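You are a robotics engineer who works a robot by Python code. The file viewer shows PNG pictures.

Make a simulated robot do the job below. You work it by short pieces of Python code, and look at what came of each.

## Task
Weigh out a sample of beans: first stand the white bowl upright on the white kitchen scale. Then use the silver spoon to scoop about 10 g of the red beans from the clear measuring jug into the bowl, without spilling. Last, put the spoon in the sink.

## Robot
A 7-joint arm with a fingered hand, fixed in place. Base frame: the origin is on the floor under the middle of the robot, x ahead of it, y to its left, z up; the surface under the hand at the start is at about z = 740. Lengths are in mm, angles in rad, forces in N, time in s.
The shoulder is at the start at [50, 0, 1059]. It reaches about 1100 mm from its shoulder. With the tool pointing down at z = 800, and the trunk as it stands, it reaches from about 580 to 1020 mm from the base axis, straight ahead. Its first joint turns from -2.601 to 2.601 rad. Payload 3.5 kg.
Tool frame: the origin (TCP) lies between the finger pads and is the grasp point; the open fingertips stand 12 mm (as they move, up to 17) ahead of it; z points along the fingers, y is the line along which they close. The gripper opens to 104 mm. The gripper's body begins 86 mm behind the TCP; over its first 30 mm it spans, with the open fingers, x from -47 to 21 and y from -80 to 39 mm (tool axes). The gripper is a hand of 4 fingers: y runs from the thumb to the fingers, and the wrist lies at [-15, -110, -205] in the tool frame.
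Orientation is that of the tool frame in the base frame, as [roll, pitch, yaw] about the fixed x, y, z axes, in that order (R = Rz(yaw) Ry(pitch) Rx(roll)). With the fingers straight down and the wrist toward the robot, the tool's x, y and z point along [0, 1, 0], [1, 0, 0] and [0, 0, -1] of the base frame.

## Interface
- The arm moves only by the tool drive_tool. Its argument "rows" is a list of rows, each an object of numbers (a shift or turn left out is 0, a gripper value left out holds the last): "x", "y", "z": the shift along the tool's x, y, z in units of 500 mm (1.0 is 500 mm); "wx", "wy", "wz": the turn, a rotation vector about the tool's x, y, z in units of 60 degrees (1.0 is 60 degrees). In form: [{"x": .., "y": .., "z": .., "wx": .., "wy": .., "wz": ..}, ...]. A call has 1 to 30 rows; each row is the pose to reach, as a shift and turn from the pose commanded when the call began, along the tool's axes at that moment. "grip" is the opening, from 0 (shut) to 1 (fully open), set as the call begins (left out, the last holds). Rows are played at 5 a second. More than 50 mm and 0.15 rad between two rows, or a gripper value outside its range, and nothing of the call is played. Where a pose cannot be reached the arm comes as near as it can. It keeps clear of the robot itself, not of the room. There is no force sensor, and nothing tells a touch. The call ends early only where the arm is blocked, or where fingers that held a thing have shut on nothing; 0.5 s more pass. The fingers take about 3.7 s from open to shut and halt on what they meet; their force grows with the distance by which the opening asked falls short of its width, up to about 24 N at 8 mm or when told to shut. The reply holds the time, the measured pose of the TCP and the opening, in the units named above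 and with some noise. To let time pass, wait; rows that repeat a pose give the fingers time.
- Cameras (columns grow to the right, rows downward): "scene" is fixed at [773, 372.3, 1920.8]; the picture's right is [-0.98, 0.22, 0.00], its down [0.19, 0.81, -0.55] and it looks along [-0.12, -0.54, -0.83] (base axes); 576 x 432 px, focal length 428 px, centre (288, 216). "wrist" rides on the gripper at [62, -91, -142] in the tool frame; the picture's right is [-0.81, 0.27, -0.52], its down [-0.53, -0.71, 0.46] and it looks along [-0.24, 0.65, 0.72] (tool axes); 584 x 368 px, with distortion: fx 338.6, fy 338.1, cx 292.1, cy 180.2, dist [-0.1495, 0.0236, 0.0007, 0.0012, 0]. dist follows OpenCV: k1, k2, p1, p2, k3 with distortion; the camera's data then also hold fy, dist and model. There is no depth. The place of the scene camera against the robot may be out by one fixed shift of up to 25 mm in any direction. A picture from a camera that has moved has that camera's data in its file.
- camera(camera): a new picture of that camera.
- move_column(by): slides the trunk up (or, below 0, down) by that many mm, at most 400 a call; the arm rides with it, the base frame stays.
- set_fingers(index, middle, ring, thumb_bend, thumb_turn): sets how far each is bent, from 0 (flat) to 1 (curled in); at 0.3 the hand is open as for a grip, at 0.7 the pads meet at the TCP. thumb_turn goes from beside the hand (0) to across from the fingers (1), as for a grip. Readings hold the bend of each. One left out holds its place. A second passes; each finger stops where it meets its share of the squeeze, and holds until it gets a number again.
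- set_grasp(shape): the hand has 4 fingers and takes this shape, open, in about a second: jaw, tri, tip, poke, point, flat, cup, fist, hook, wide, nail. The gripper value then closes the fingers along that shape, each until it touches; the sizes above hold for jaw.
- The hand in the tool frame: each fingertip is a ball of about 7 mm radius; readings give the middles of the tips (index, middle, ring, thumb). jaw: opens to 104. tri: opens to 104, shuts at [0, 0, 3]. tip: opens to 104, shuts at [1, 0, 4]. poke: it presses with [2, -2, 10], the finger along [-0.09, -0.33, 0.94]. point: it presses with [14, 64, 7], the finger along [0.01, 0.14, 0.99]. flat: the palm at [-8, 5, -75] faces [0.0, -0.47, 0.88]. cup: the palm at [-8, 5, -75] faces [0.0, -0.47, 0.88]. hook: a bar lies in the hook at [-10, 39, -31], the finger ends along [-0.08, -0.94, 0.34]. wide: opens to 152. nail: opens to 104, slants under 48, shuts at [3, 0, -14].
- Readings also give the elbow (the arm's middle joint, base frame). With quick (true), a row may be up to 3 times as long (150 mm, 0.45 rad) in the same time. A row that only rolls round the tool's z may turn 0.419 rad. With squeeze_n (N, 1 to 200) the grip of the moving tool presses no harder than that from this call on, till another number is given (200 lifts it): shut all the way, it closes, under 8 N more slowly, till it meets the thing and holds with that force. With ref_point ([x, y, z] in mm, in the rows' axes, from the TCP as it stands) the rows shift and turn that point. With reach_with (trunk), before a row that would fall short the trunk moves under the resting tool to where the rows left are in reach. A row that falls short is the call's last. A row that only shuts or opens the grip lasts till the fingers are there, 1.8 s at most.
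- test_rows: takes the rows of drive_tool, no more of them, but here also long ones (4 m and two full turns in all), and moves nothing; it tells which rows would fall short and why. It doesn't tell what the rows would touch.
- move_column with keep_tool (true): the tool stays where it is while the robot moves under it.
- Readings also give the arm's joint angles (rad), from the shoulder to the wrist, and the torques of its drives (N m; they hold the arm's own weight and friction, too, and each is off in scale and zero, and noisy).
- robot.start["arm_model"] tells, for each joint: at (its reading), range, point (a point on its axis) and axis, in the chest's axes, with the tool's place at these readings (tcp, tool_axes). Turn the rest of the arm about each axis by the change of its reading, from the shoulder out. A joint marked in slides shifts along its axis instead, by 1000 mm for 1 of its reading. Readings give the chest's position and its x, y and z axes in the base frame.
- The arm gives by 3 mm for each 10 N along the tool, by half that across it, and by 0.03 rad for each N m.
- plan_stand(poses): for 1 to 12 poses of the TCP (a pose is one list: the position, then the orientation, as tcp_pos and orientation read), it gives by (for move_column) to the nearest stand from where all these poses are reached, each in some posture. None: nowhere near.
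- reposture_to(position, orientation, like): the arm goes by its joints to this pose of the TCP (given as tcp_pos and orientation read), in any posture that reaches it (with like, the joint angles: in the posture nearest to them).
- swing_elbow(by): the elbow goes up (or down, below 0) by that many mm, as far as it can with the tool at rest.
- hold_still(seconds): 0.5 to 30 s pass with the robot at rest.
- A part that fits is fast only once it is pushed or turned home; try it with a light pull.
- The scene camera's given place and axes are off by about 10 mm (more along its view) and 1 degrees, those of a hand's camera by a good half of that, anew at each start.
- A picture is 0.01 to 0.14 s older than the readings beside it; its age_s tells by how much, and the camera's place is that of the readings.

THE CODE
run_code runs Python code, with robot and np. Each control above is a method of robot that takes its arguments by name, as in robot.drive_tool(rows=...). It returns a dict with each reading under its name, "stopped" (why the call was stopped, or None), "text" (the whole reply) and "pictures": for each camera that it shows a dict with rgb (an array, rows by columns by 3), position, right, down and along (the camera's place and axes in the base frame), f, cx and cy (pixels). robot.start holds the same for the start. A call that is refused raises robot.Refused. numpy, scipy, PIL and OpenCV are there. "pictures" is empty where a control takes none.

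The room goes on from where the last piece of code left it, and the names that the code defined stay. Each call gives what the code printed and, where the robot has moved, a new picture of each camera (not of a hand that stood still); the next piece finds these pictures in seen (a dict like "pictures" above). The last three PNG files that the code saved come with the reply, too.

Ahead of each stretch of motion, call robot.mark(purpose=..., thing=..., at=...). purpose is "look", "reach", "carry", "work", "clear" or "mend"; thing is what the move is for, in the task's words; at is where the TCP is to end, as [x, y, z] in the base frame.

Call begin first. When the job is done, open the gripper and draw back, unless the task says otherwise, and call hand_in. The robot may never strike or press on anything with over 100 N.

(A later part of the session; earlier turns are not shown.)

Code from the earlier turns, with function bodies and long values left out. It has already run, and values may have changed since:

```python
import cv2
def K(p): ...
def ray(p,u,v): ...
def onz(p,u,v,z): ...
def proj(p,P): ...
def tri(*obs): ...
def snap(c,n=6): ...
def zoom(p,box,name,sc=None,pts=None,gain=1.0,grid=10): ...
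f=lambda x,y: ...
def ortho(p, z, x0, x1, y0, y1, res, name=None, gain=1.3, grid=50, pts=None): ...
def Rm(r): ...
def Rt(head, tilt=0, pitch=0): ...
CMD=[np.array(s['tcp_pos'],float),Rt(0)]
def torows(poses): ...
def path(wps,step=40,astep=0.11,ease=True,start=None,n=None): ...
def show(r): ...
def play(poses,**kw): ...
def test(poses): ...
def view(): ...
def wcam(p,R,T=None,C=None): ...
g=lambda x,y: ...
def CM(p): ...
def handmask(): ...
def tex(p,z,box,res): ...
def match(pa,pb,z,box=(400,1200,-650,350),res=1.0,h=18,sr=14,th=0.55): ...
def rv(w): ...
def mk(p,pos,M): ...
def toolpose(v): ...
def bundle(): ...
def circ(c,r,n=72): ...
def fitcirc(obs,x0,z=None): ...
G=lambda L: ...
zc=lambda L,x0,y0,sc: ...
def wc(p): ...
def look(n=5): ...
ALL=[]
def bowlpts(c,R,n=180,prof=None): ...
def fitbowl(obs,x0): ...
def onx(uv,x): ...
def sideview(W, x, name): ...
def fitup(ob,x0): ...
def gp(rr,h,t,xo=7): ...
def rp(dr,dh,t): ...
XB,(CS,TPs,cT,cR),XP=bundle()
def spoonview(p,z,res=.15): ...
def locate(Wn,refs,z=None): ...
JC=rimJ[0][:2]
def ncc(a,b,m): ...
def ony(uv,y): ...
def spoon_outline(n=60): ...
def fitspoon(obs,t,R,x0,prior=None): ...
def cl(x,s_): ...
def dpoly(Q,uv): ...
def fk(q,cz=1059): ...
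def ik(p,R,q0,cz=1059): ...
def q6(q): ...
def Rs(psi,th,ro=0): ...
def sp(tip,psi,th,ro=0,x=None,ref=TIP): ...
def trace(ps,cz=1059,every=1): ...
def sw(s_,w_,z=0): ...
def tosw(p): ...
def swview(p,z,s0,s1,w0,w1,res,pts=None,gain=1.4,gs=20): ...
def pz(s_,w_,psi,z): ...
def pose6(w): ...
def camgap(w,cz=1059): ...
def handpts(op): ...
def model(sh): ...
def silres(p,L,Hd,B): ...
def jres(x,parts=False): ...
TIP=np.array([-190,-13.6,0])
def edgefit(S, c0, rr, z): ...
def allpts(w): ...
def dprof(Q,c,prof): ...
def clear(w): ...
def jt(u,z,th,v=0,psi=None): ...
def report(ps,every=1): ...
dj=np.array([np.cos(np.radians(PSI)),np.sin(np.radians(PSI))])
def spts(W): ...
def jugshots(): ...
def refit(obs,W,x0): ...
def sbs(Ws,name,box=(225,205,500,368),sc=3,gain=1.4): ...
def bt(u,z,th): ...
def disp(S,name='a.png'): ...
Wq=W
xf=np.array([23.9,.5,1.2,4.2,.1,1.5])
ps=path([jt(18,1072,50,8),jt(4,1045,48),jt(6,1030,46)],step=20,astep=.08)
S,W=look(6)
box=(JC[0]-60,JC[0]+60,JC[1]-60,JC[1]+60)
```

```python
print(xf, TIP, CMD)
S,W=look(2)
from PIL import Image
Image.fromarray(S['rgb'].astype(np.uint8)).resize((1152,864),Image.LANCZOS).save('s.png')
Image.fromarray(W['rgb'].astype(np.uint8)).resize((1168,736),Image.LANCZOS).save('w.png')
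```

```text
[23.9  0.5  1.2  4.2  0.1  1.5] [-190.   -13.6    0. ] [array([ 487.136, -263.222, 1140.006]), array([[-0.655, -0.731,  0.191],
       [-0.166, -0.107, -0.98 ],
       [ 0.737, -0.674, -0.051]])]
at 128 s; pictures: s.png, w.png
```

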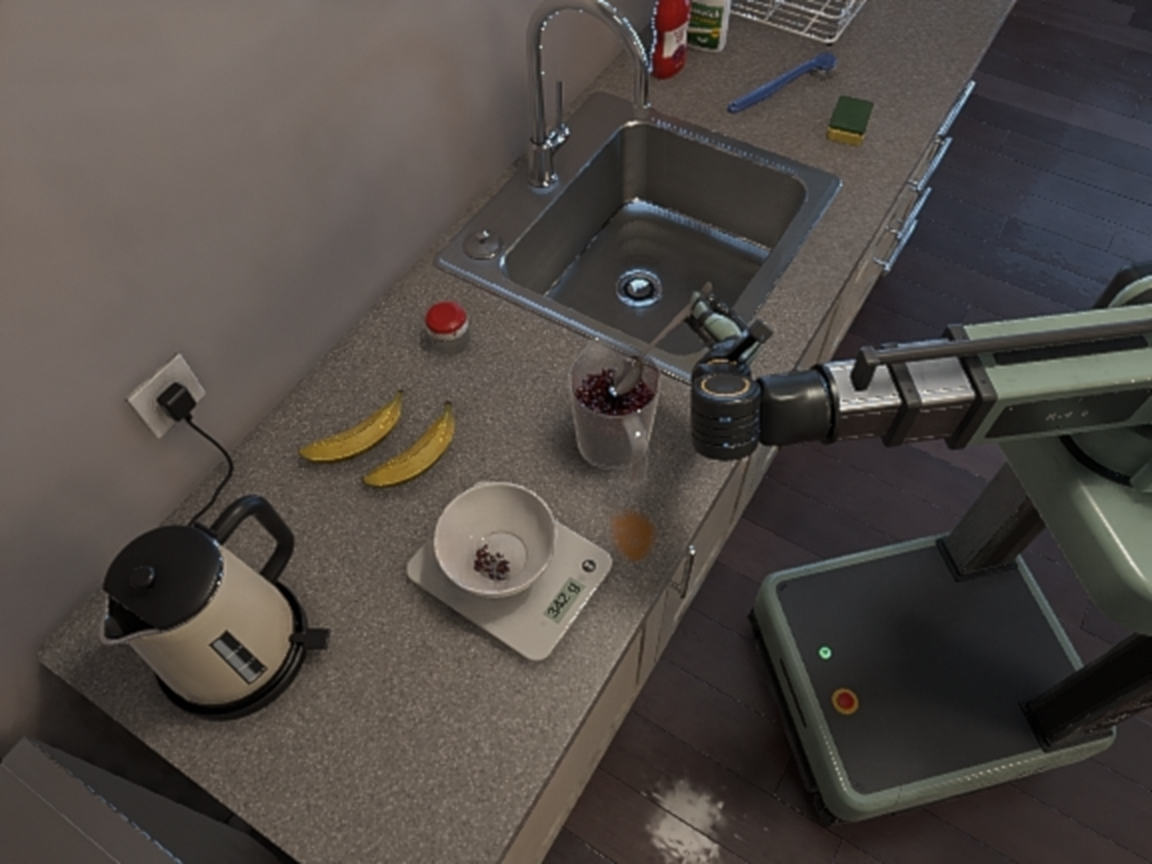

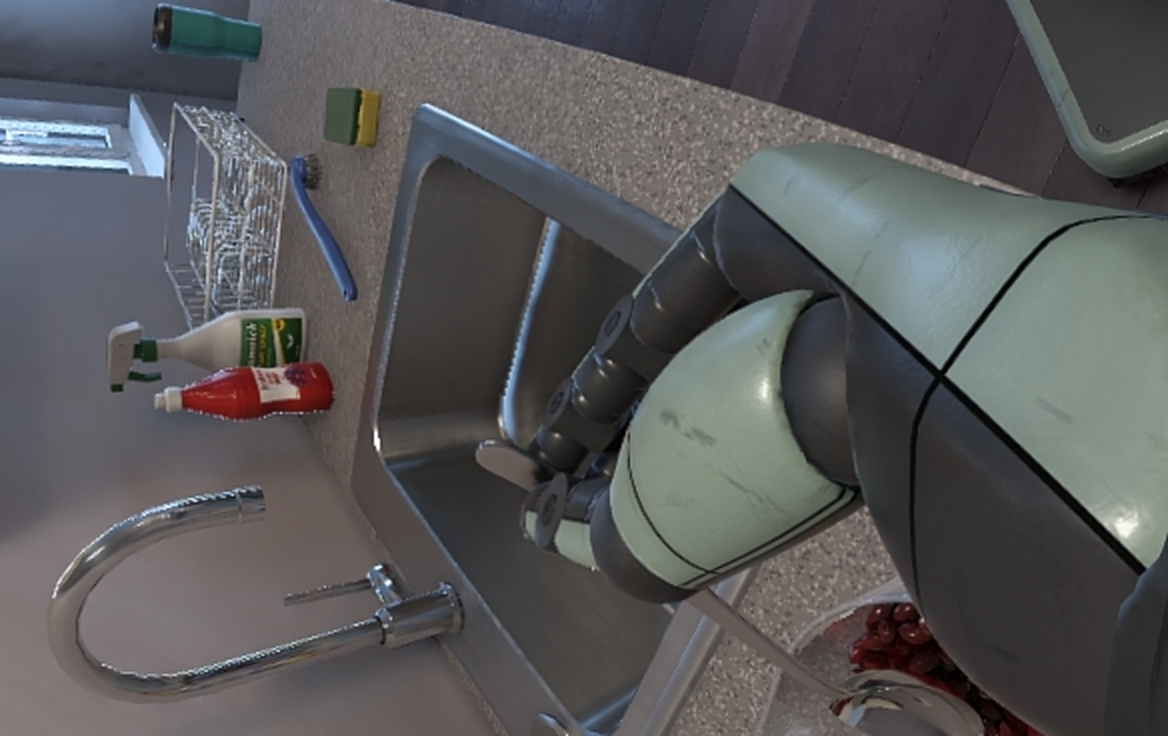

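```python
D=[jt(7,1016,45),jt(14,1004,44),jt(28,1002,38),jt(36,1012,30),jt(42,1032,19),jt(45,1058,6),jt(47,1078,-2)]
ps=path(D,step=8,astep=.045)
report(ps,2)
jugshots()
```

```text
1 [ 609. -234. 1023.] [ 0.1   1.55  0.09 -1.09 -1.76 -2.41] [22, 20, 64, 31, 162, 229, 90]
3 [ 613. -233. 1010.] [ 0.1   1.52  0.09 -1.08 -1.74 -2.37] [17, 22, 52, 33, 157, 218, 90]
5 [ 624. -230. 1002.] [ 0.1   1.51  0.09 -1.05 -1.71 -2.31] [12, 31, 38, 33, 147, 210, 88]
7 [ 633. -228. 1004.] [ 0.1   1.5   0.09 -1.01 -1.65 -2.23] [8, 23, 31, 32, 138, 211, 87]
9 [ 637. -227. 1010.] [ 0.11  1.5   0.08 -0.98 -1.6  -2.17] [8, 18, 30, 30, 135, 215, 87]
11 [ 641. -226. 1019.] [ 0.12  1.5   0.06 -0.95 -1.55 -2.11] [8, 15, 30, 28, 133, 219, 86]
13 [ 643. -226. 1028.] [ 0.13  1.5   0.05 -0.92 -1.49 -2.05] [8, 13, 31, 26, 133, 223, 87]
15 [ 645. -225. 1038.] [ 0.14  1.5   0.04 -0.89 -1.43 -1.99] [9, 12, 30, 26, 134, 225, 87]
17 [ 646. -225. 1048.] [ 0.15  1.5   0.03 -0.87 -1.36 -1.93] [10, 11, 30, 27, 137, 226, 88]
19 [ 647. -225. 1059.] [ 0.16  1.5   0.02 -0.85 -1.3  -1.88] [12, 12, 30, 30, 141, 226, 89]
21 [ 648. -224. 1071.] [ 0.17  1.49  0.01 -0.83 -1.24 -1.82] [15, 19, 27, 34, 146, 223, 91]
23 [ 649. -224. 1078.] [ 0.17  1.49  0.01 -0.82 -1.2  -1.79] [16, 25, 25, 37, 149, 221, 92]
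at 128 s; pictures: b.png, c.png
```

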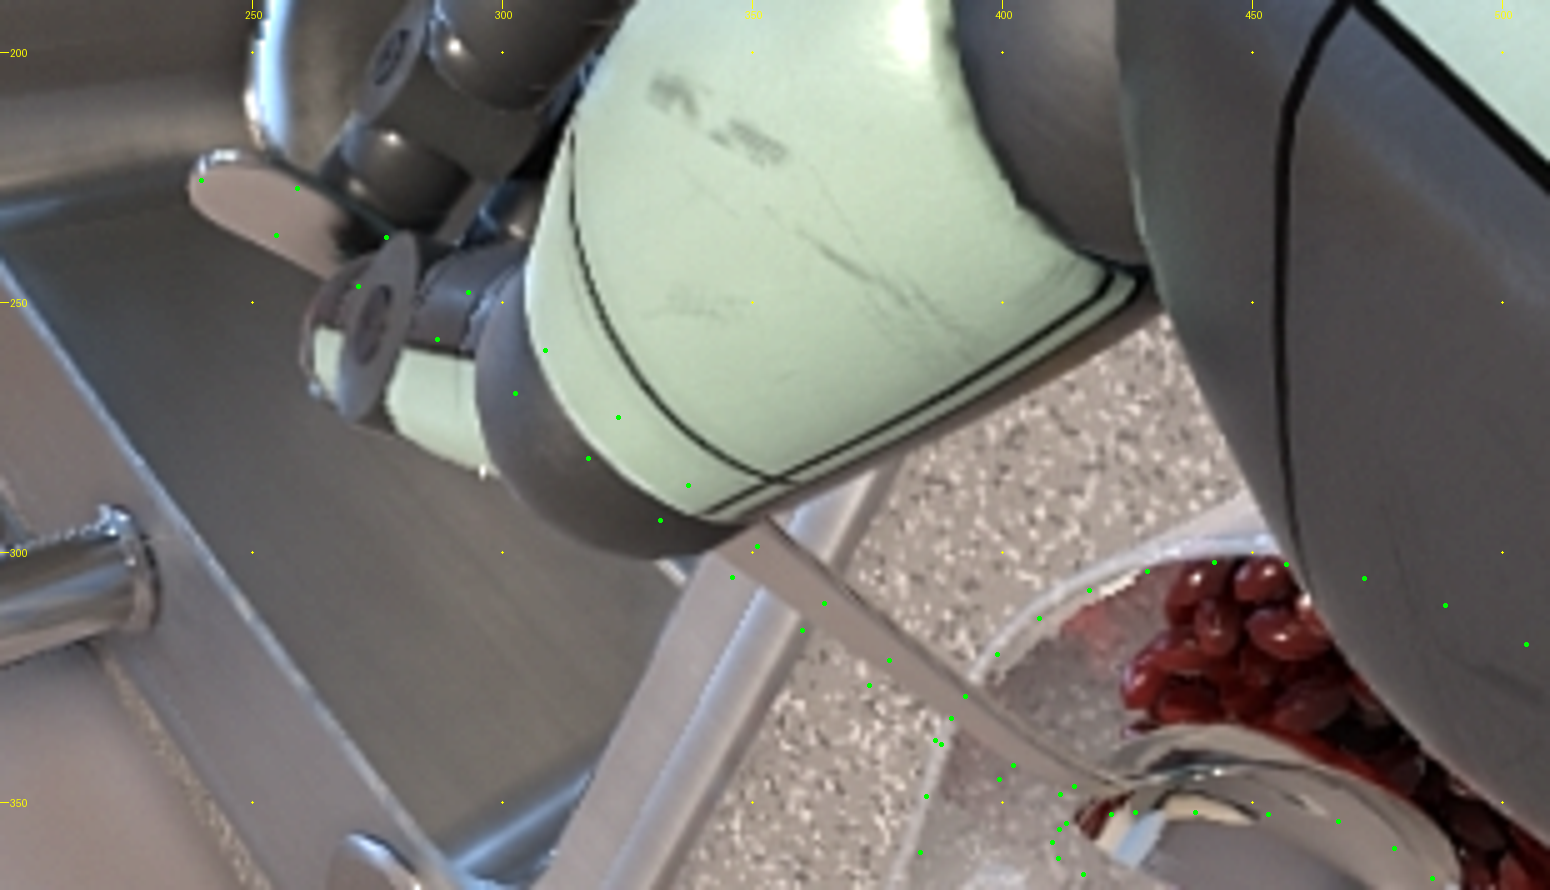

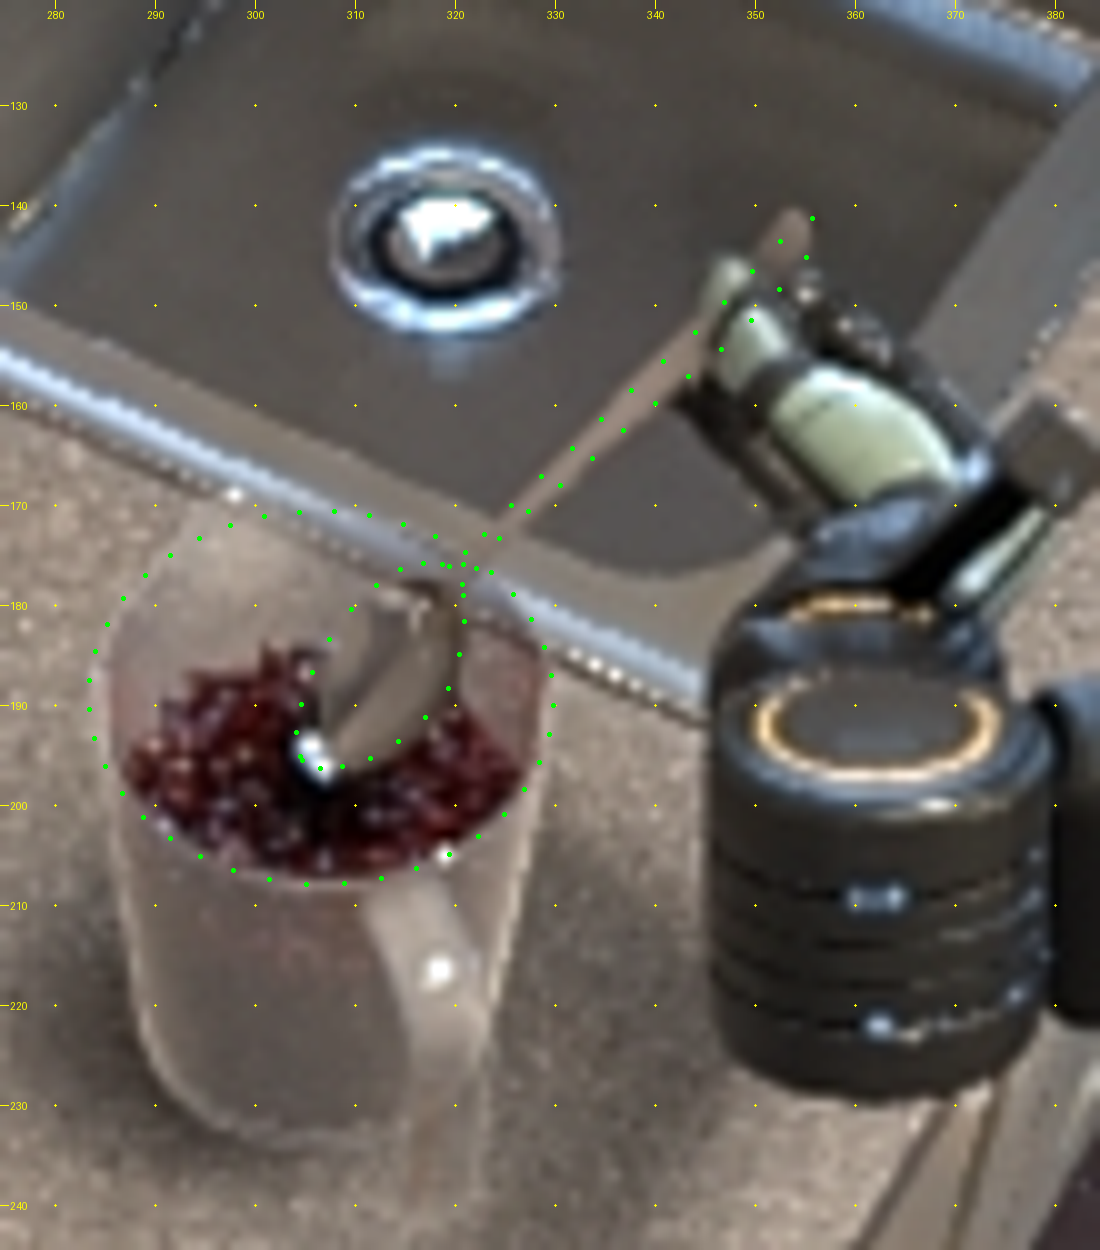

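```python
D=[jt(7,1016,45),jt(14,1005,44),jt(27,1003,39)]
robot.mark(purpose='work',thing='red beans',at=D[-1][0].round().tolist())
play(path(D,step=7,astep=.045))
S,W=look(3);jugshots()
```

```text
t 130.2 stop None tcp [494.8, -262.0, 1098.5] err [-0.6 -0.8  1.6] [-0.33  0.14 -0.  ] grip 0.0 
 q [0.101, 1.51, 0.049, 0.044, -1.028, -1.689, -2.281] tq [0.71, 14.41, -1.12, -2.44, -0.8, -0.11, -0.21] chest 1214.4
at 131 s; pictures: scene, wrist, b.png, c.png
```

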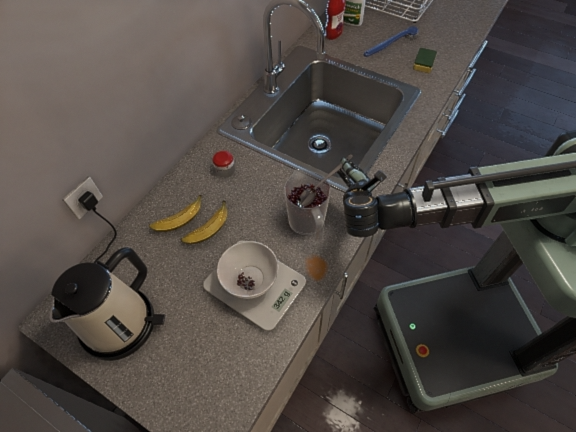

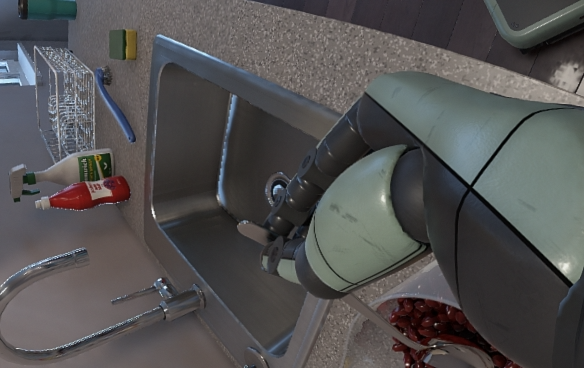

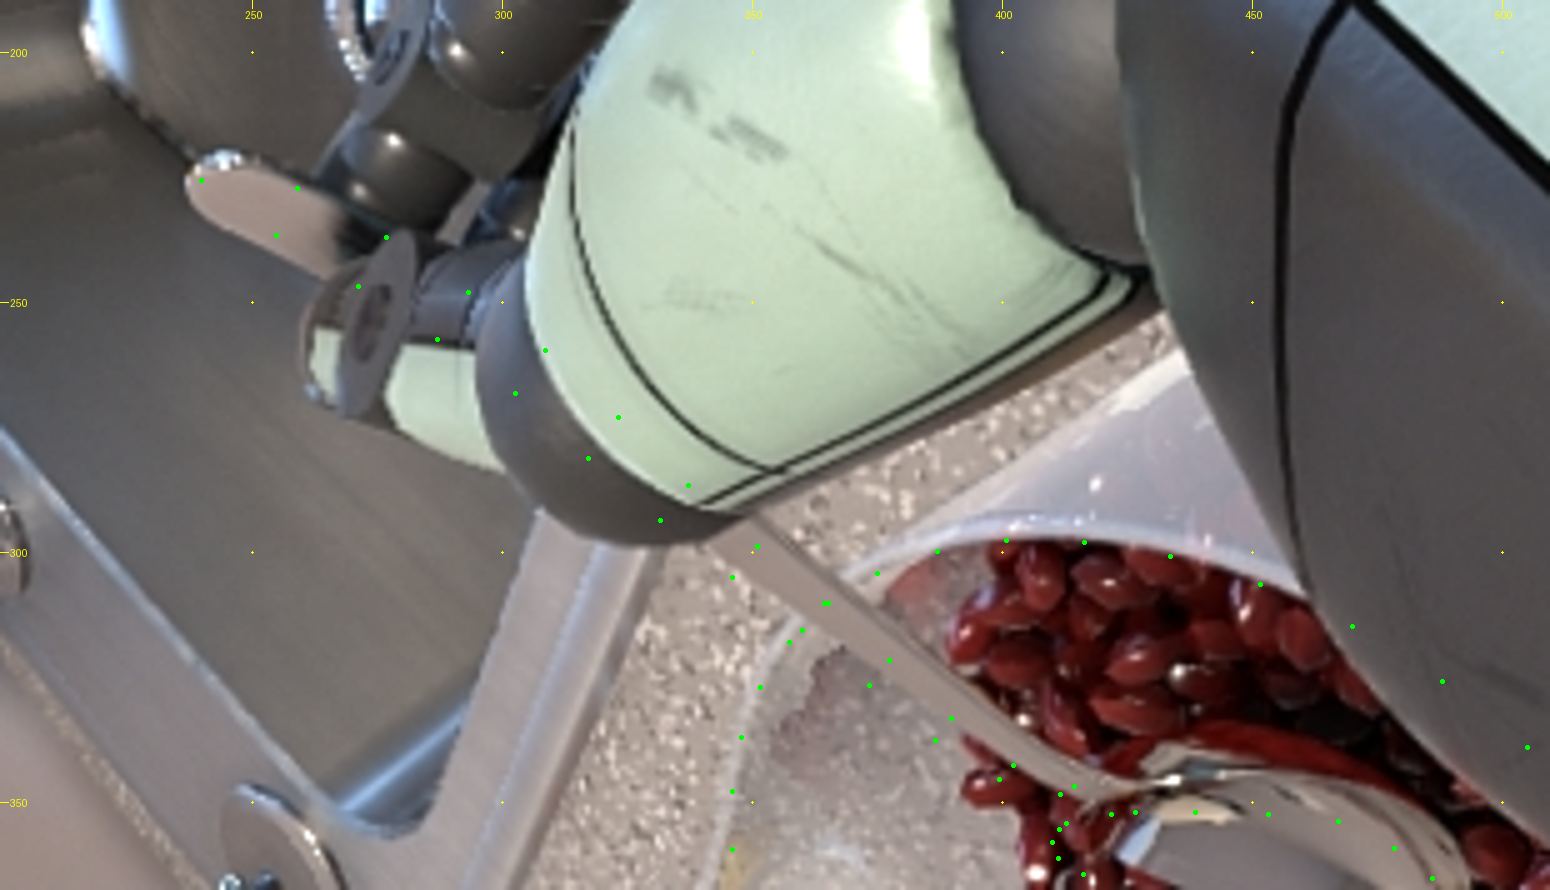

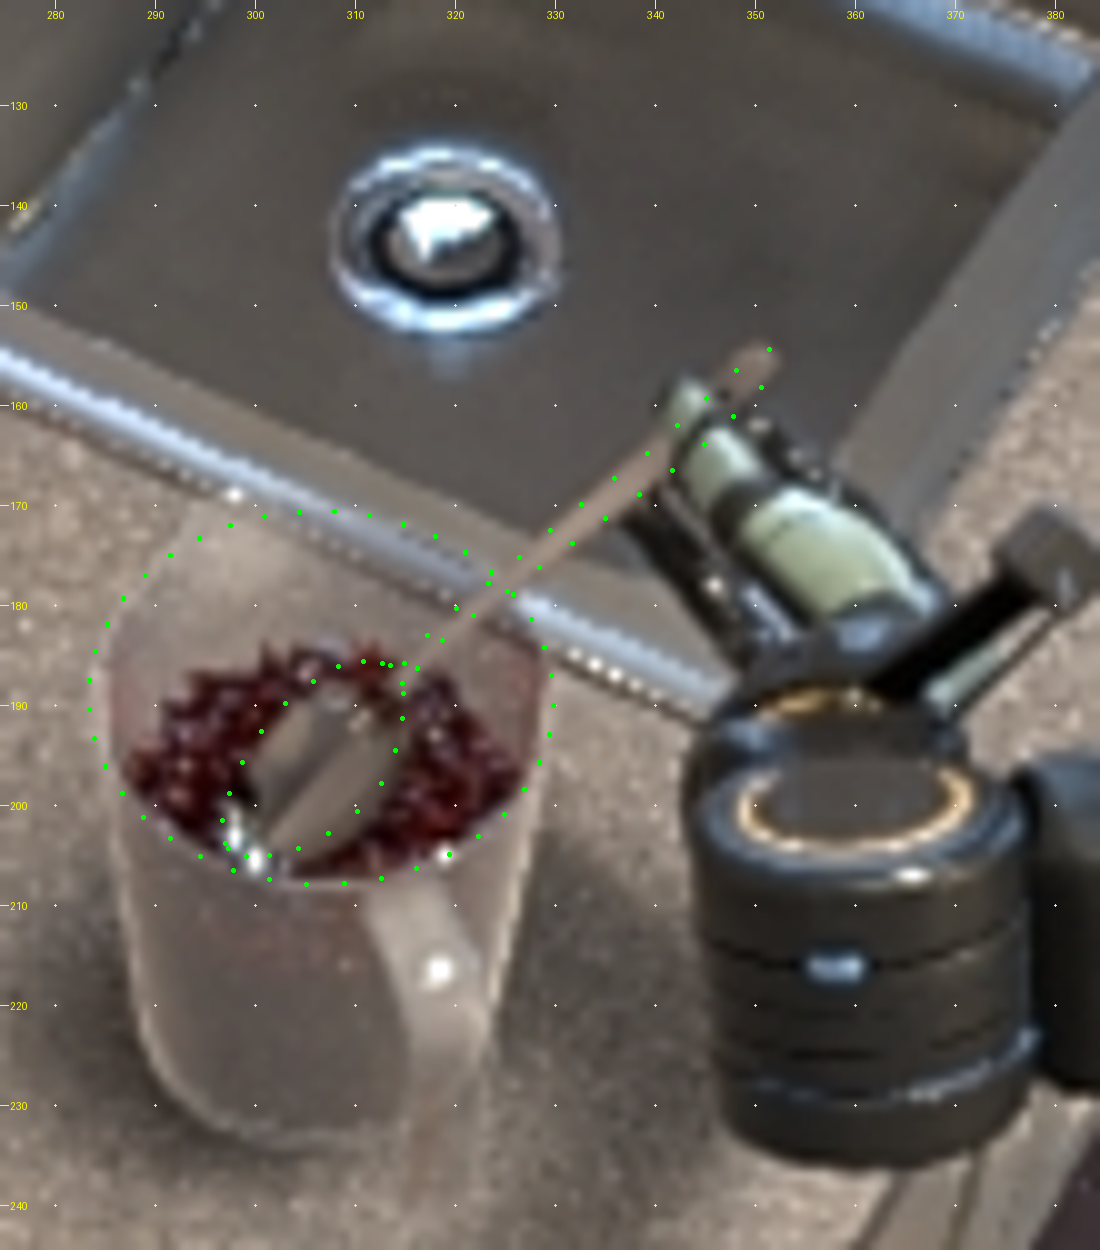

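```python
D=[jt(37,997,38)]
ps=path(D,step=5,astep=.045);report(ps)
assert min(clear(p)[0] for p in ps)>=6
robot.mark(purpose='work',thing='red beans',at=D[-1][0].round().tolist())
play(ps)
S,W=look(3);jugshots()
```

```text
0 [ 630. -229. 1002.] [ 0.1   1.5   0.09 -1.03 -1.68 -2.27] [11, 25, 32, 32, 140, 208, 88]
1 [ 633. -228. 1001.] [ 0.1   1.5   0.09 -1.03 -1.68 -2.27] [11, 23, 30, 32, 138, 206, 87]
2 [ 636. -227.  999.] [ 0.1   1.5   0.09 -1.02 -1.68 -2.26] [10, 19, 26, 32, 135, 203, 87]
3 [ 638. -227.  998.] [ 0.09  1.49  0.1  -1.02 -1.67 -2.25] [9, 17, 23, 32, 133, 201, 87]
4 [ 639. -227.  997.] [ 0.09  1.49  0.1  -1.02 -1.67 -2.25] [9, 16, 22, 33, 132, 200, 87]
t 132.8 stop None tcp [503.2, -260.1, 1089.1] err [-0.3 -1.   0.6] [-0.27  0.14  0.09] grip 0.0 
 q [0.098, 1.497, 0.051, 0.047, -1.019, -1.677, -2.253] tq [0.06, 13.69, -1.3, -2.26, -0.74, -0.15, -0.25] chest 1214.4
at 136 s; pictures: scene, wrist, b.png, c.png
```

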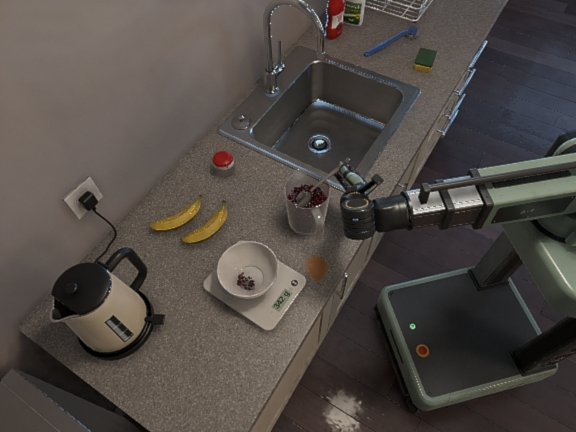

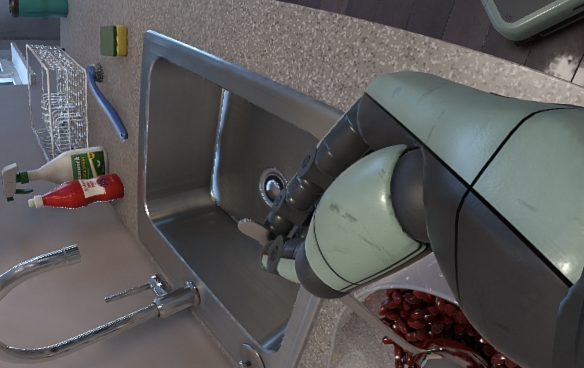

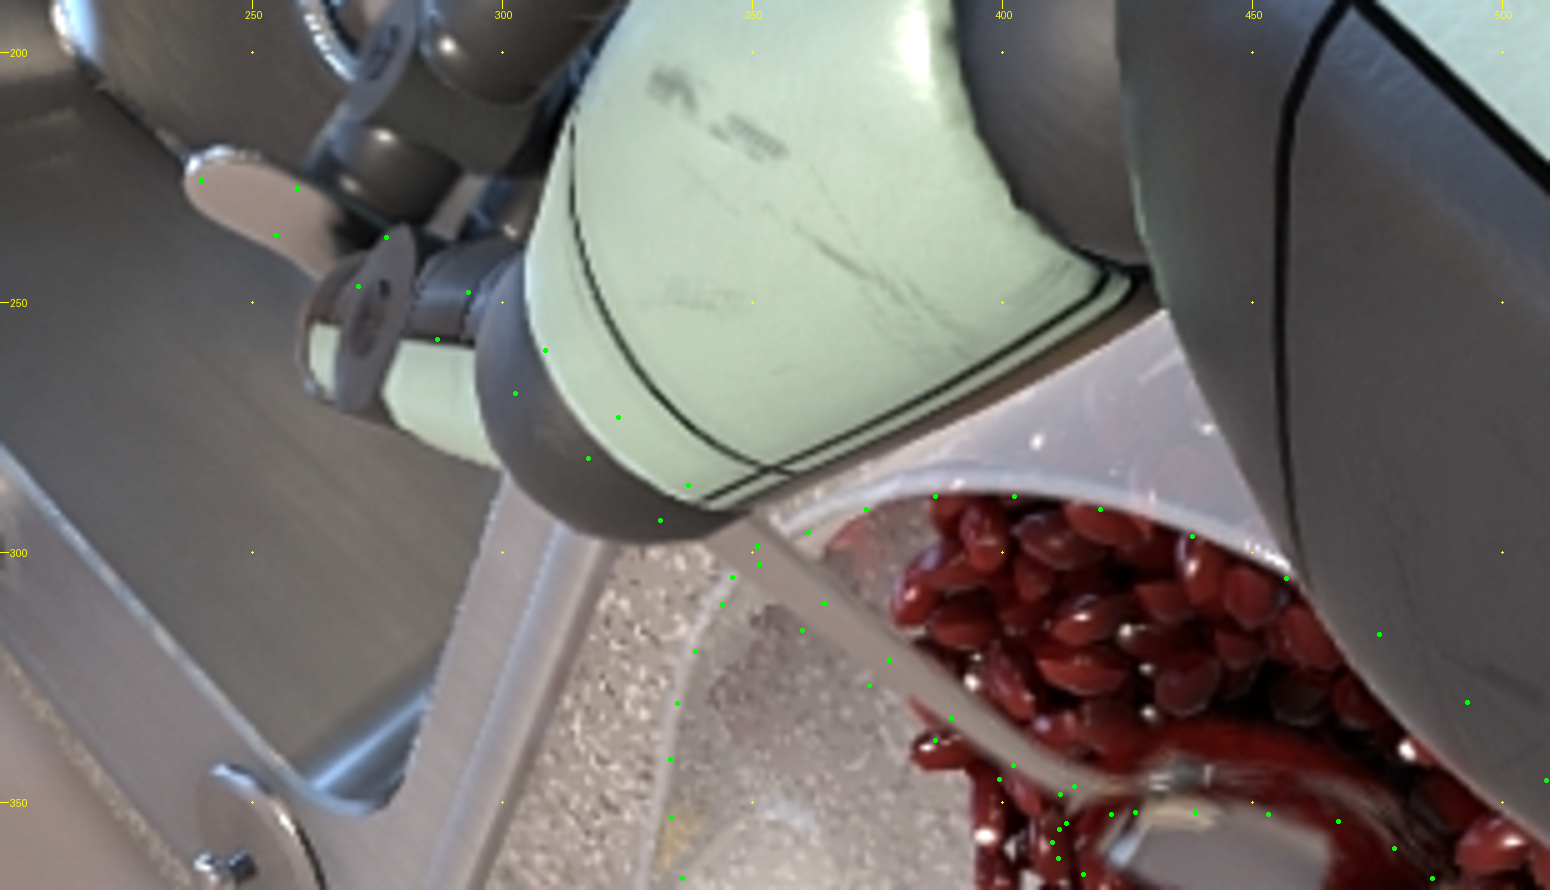

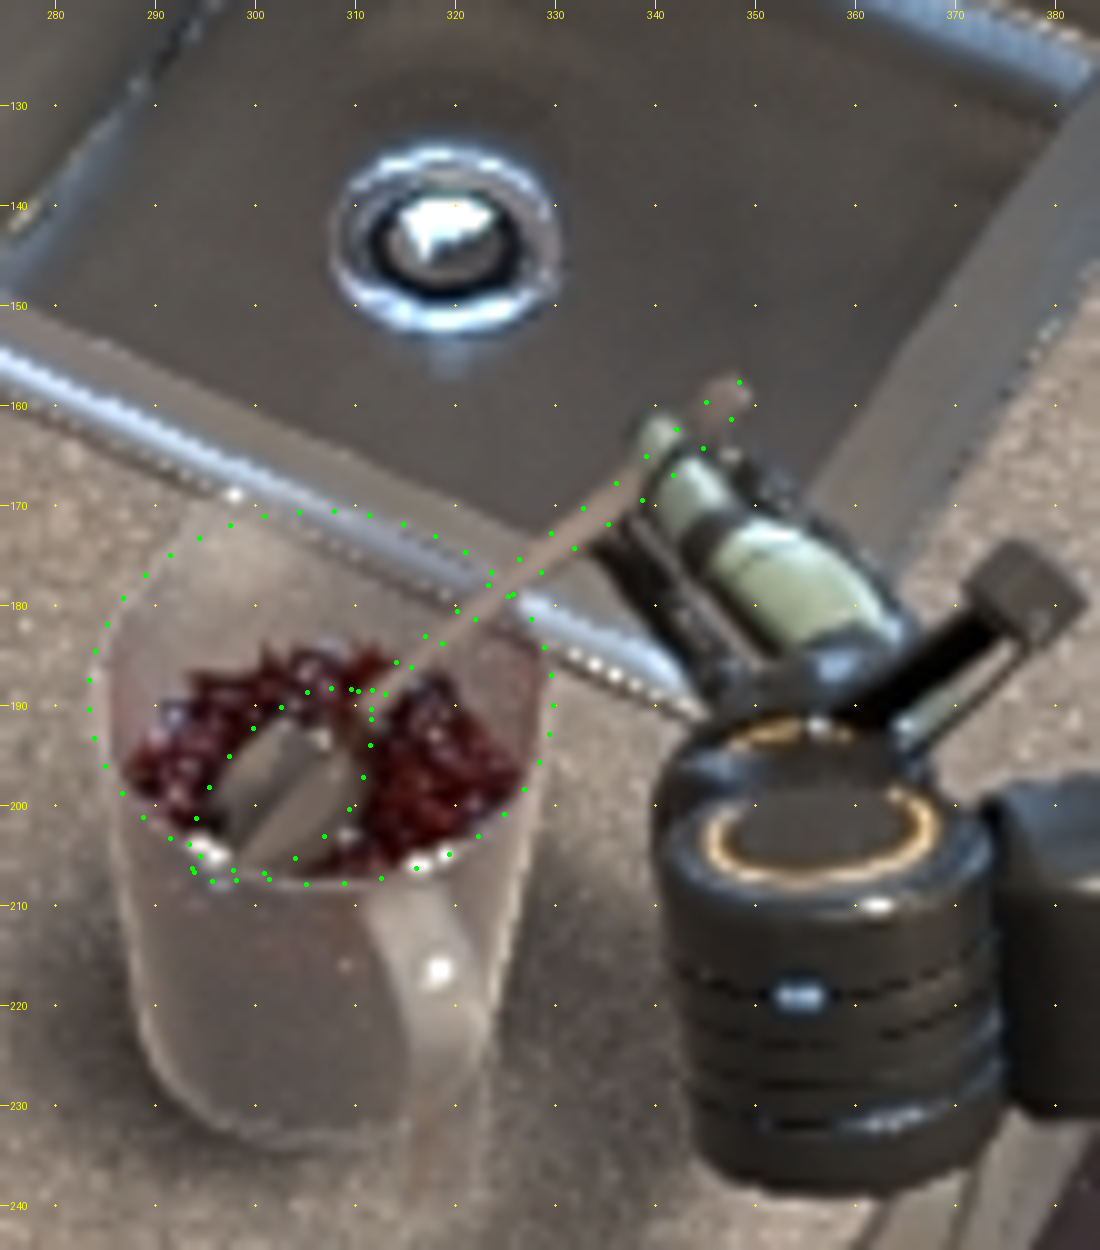

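```python
S,W=look(8)
a=S['rgb'][180:230,280:335].astype(float)
lo,hi=np.percentile(a[28:45,8:30],1,axis=(0,1))-8,np.percentile(a[28:45,8:30],98,axis=(0,1))+8
b=np.clip((a-lo)/(hi-lo),0,1)*255
r=(a[...,0]-a[...,1]);r=np.clip((r-8)/18,0,1)*255
im=np.hstack([b,np.repeat(r[...,None],3,2)]).astype('u1')
Image.fromarray(im).resize((im.shape[1]*14,im.shape[0]*14),Image.BICUBIC).save('a.png')
zoom(W,(380,290,560,368),'b.png',sc=8,gain=2.2,grid=50)
for u in (27,37,45,55):
    for z in (990,1000,1010): print(u,z,proj(S,np.array([[*(JC+u*dj),z]])).round(1),proj(W,np.array([[*(JC+u*dj),z]])).round())
```

```text
27 990 [[297.3 207.2]] [[481. 363.]]
27 1000 [[297.3 205. ]] [[476. 372.]]
27 1010 [[297.3 202.9]] [[471. 381.]]
37 990 [[294.  208.7]] [[488. 376.]]
37 1000 [[293.9 206.5]] [[484. 385.]]
37 1010 [[293.9 204.4]] [[479. 395.]]
45 990 [[291.3 209.8]] [[494. 386.]]
45 1000 [[291.2 207.7]] [[489. 395.]]
45 1010 [[291.2 205.5]] [[485. 405.]]
55 990 [[287.9 211.3]] [[501. 398.]]
55 1000 [[287.8 209.2]] [[497. 408.]]
55 1010 [[287.8 207. ]] [[492. 418.]]
at 147 s; pictures: a.png, b.png
```

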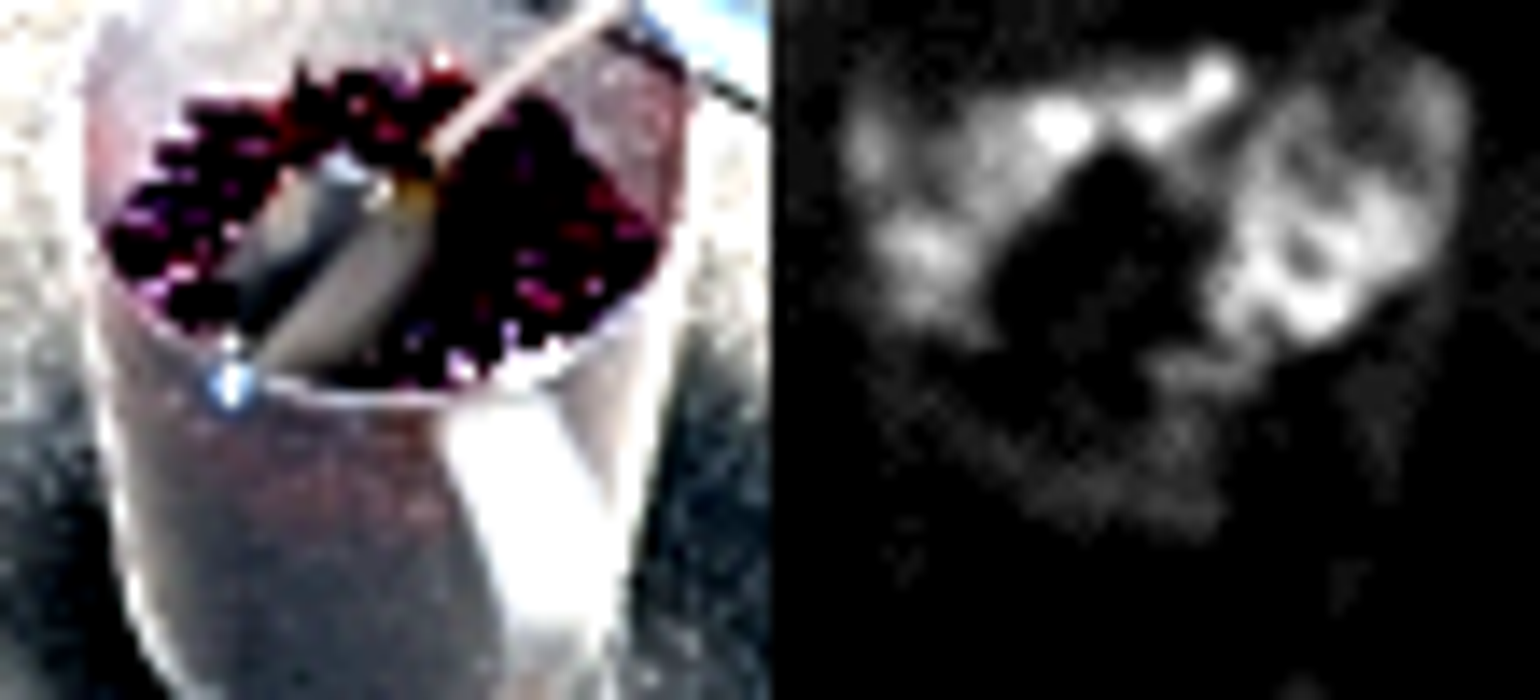

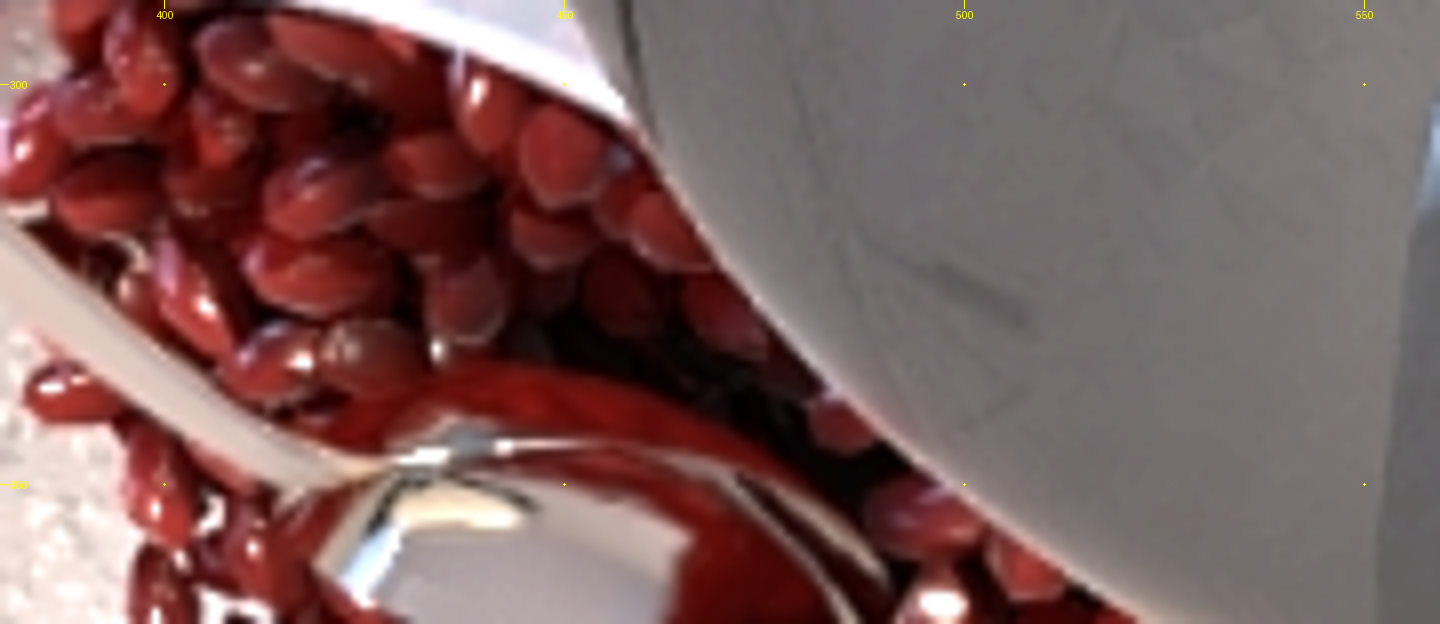

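```python
def mkW(v):
    t,R=toolpose(v);w=mk(v[2],t+R@cT,R@cR);w['t']=t;w['R']=R;return w
Ws=[mkW(v) for v in ALL[-5:]]
for w in Ws: print(w['t'].round(1))
W0,W1,W2=Ws[-4],Ws[-3],Ws[-1]
for i,w in enumerate((W0,W1,W2)): zoom(w,(370,280,530,368),'abc'[i]+'.png',sc=9,gain=2.2,grid=10)
```

```text
[ 486.1 -263.6 1140.6]
[ 486.1 -263.6 1140.6]
[ 494.5 -261.9 1098. ]
[ 502.3 -260.4 1089.7]
[ 502.3 -260.4 1089.7]
at 147 s; pictures: a.png, b.png, c.png
```

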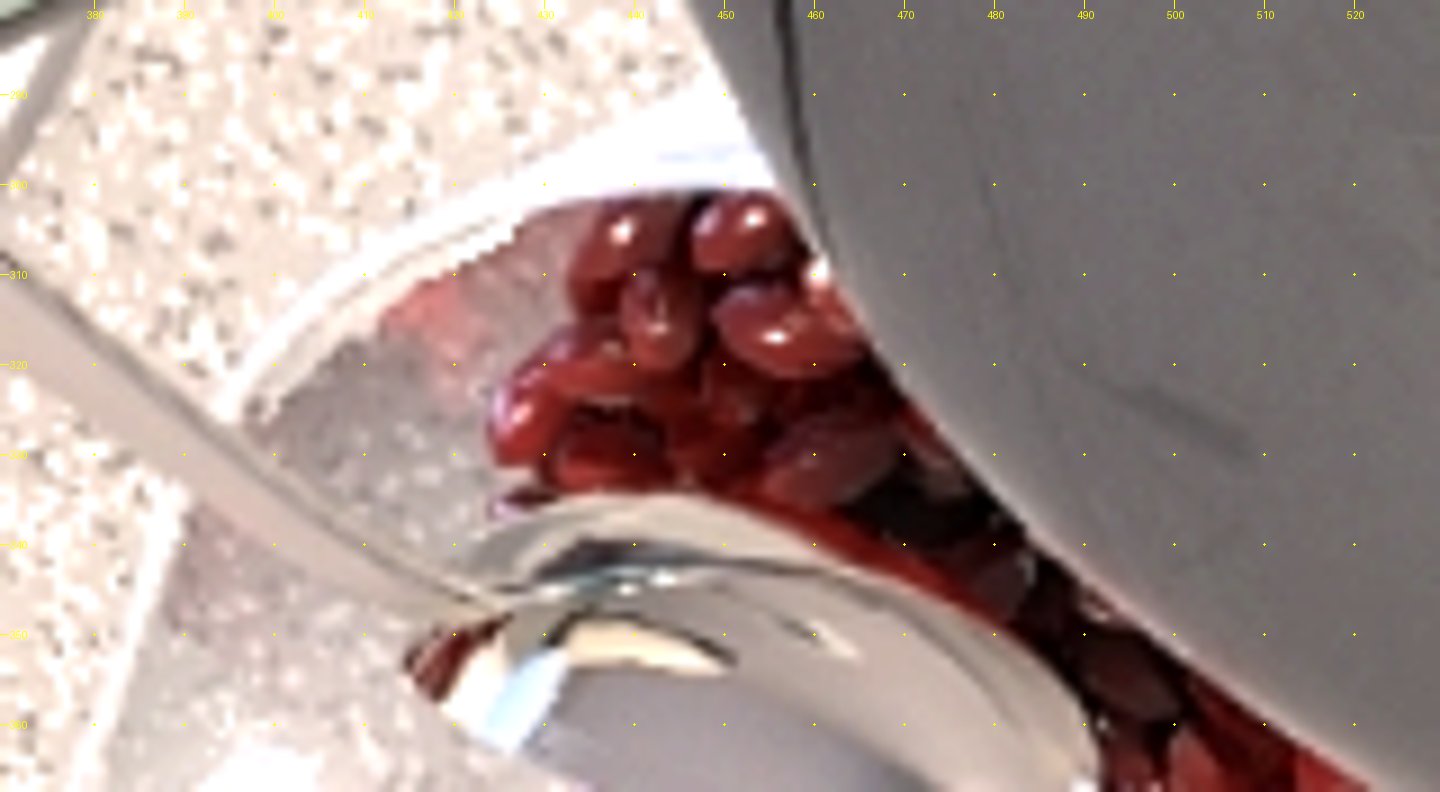

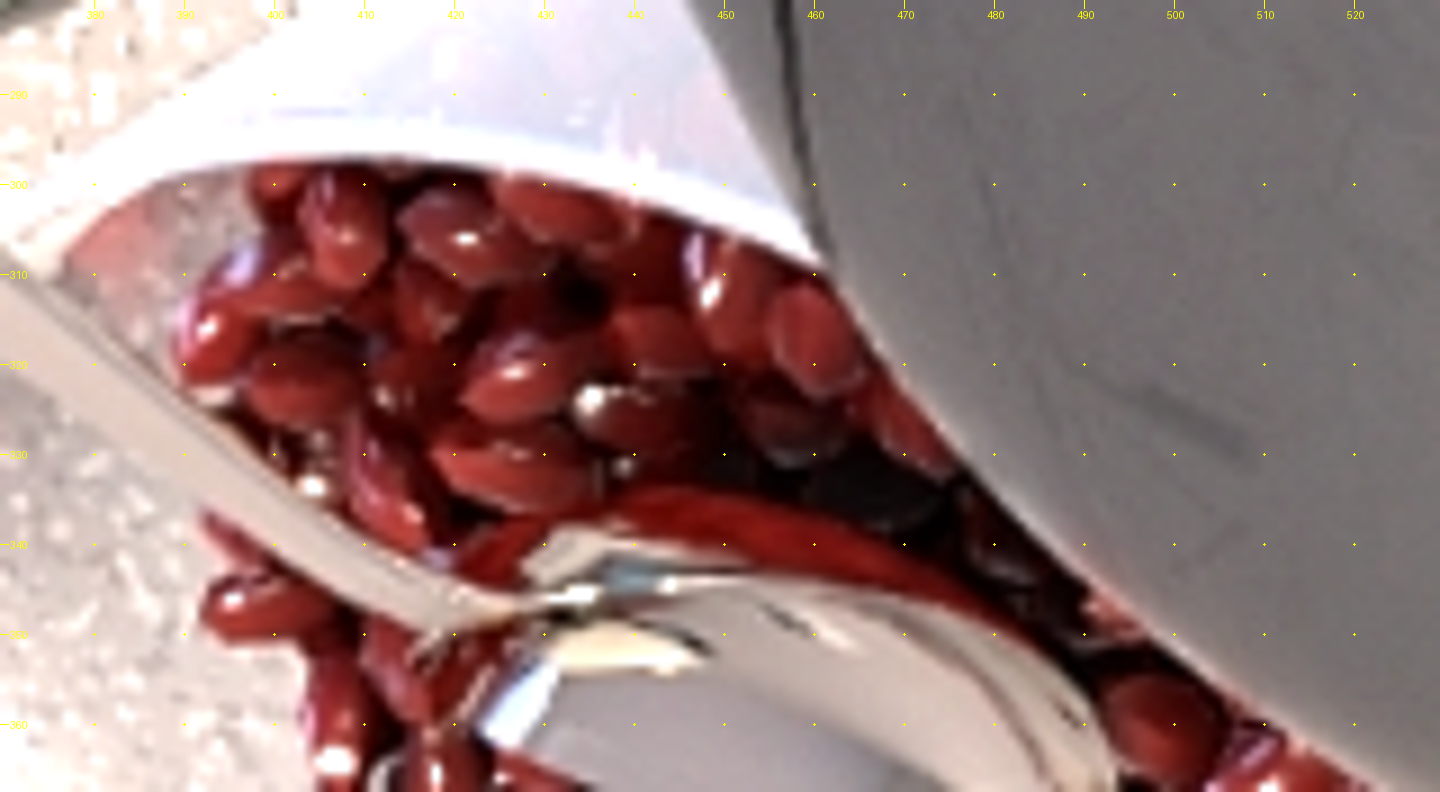

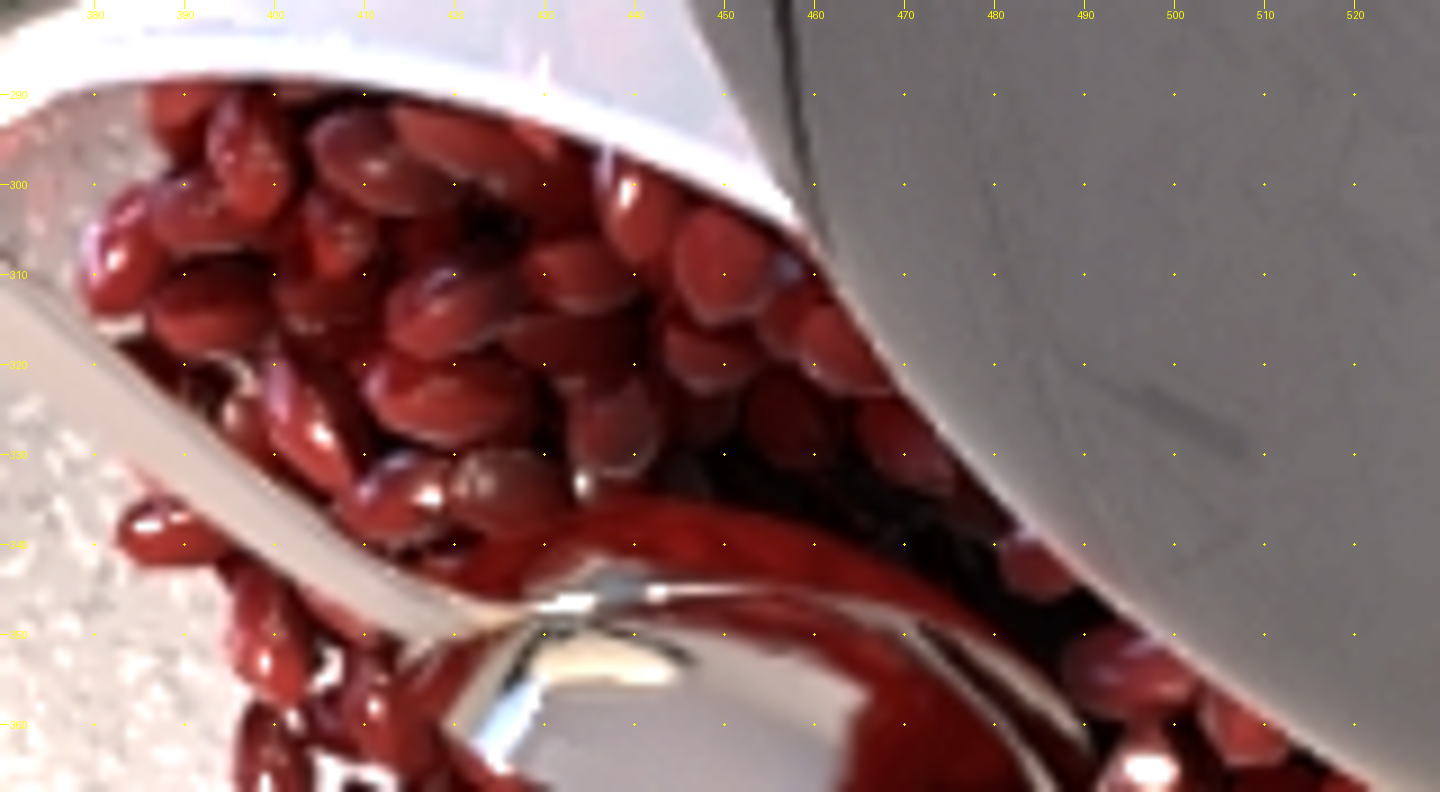

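```python
def jf(P): 
    P=np.array(P[0] if isinstance(P,tuple) else P);d=P[:2]-JC;return np.array([d@dj,d@np.array([-dj[1],dj[0]]),P[2]]).round(1)
M=[((427.5,325.5),(392.5,316),(382.2,308)),((442.5,315),(407.7,305),(397.3,297)),((436.5,329.5),(403,322),(392.7,314)),((461.5,331),(428,321.5),(419,314)),((456.5,316),(421.5,306),(411.5,297.5))]
for m in M: print(jf(tri((W0,*m[0]),(W1,*m[1]),(W2,*m[2]))), jf(tri((W1,*m[1]),(W2,*m[2]))))
for m in [((460,317),(449.5,309)),((448.5,312),(439,301)),((458,327),(448.5,319)),((443,317),(434,309.5)),((395.5,346),(386,338)),((407,364),(399,353)),((427,331),(419,323.5)),((499,360),(495,355)),((511,366),(507,360)),((494,348),(485,342))]:
    print(jf(tri((W1,*m[0]),(W2,*m[1]))))
```

```text
[ -36.7  -35.1 1009.3] [ -35.3  -39.7 1004. ]
[ -40.6  -18.5 1009.2] [-37.6 -27.4 997.7]
[ -32.5  -24.8 1015.1] [ -29.3  -32.4 1005.8]
[ -26.4   -8.  1012.3] [-12.  -39.6 969.2]
[ -37.9   -6.  1012.8] [-32.3 -20.8 992.4]
[ -21.6   11.4 1007.7]
[ -30.8   13.2 1017.6]
[ -9.2  -4.3 990.4]
[-10.8 -27.1 966.1]
[ -13.3  -51.  1004.5]
[ -12.1  -21.9 1033.7]
[  4.2 -63.3 944.7]
[ 90.4 -61.7 860.1]
[ 156.3 -107.9  757. ]
[   4.4   20.8 1006.7]
at 147 s; pictures: none, as the robot has not moved
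```

```python
D=[jt(43,993,37.5),jt(45,1002,33),jt(45,1015,27),jt(46,1035,16.5)]
ps=path(D,step=6,astep=.045);report(ps,2)
assert min(clear(p)[0] for p in ps)>=6
robot.mark(purpose='work',thing='red beans',at=D[-1][0].round().tolist())
play(ps)
S,W=look(3);jugshots()
```

```text
1 [ 644. -225.  993.] [ 0.09  1.48  0.1  -1.02 -1.67 -2.23] [8, 10, 16, 34, 127, 194, 87]
3 [ 647. -225. 1001.] [ 0.1   1.49  0.09 -0.99 -1.63 -2.19] [7, 8, 18, 32, 126, 201, 86]
5 [ 647. -225. 1012.] [ 0.11  1.5   0.08 -0.96 -1.58 -2.13] [7, 9, 22, 29, 127, 209, 86]
7 [ 647. -225. 1021.] [ 0.12  1.5   0.06 -0.93 -1.52 -2.08] [8, 9, 25, 27, 128, 216, 86]
9 [ 647. -225. 1031.] [ 0.13  1.5   0.05 -0.91 -1.47 -2.03] [8, 9, 27, 27, 130, 220, 87]
11 [ 648. -224. 1035.] [ 0.13  1.5   0.05 -0.9  -1.44 -2.  ] [8, 9, 27, 26, 131, 222, 87]
t 150.2 stop None tcp [488.0, -265.2, 1072.2] err [-1.1 -2.5  3.1] [ 0.1  -0.14  0.05] grip 0.0 
 q [0.138, 1.504, 0.026, 0.023, -0.895, -1.436, -2.005] tq [0.67, 12.55, -1.65, -2.63, -0.81, 0.04, -0.25] chest 1214.4
at 153 s; pictures: scene, wrist, b.png, c.png
```

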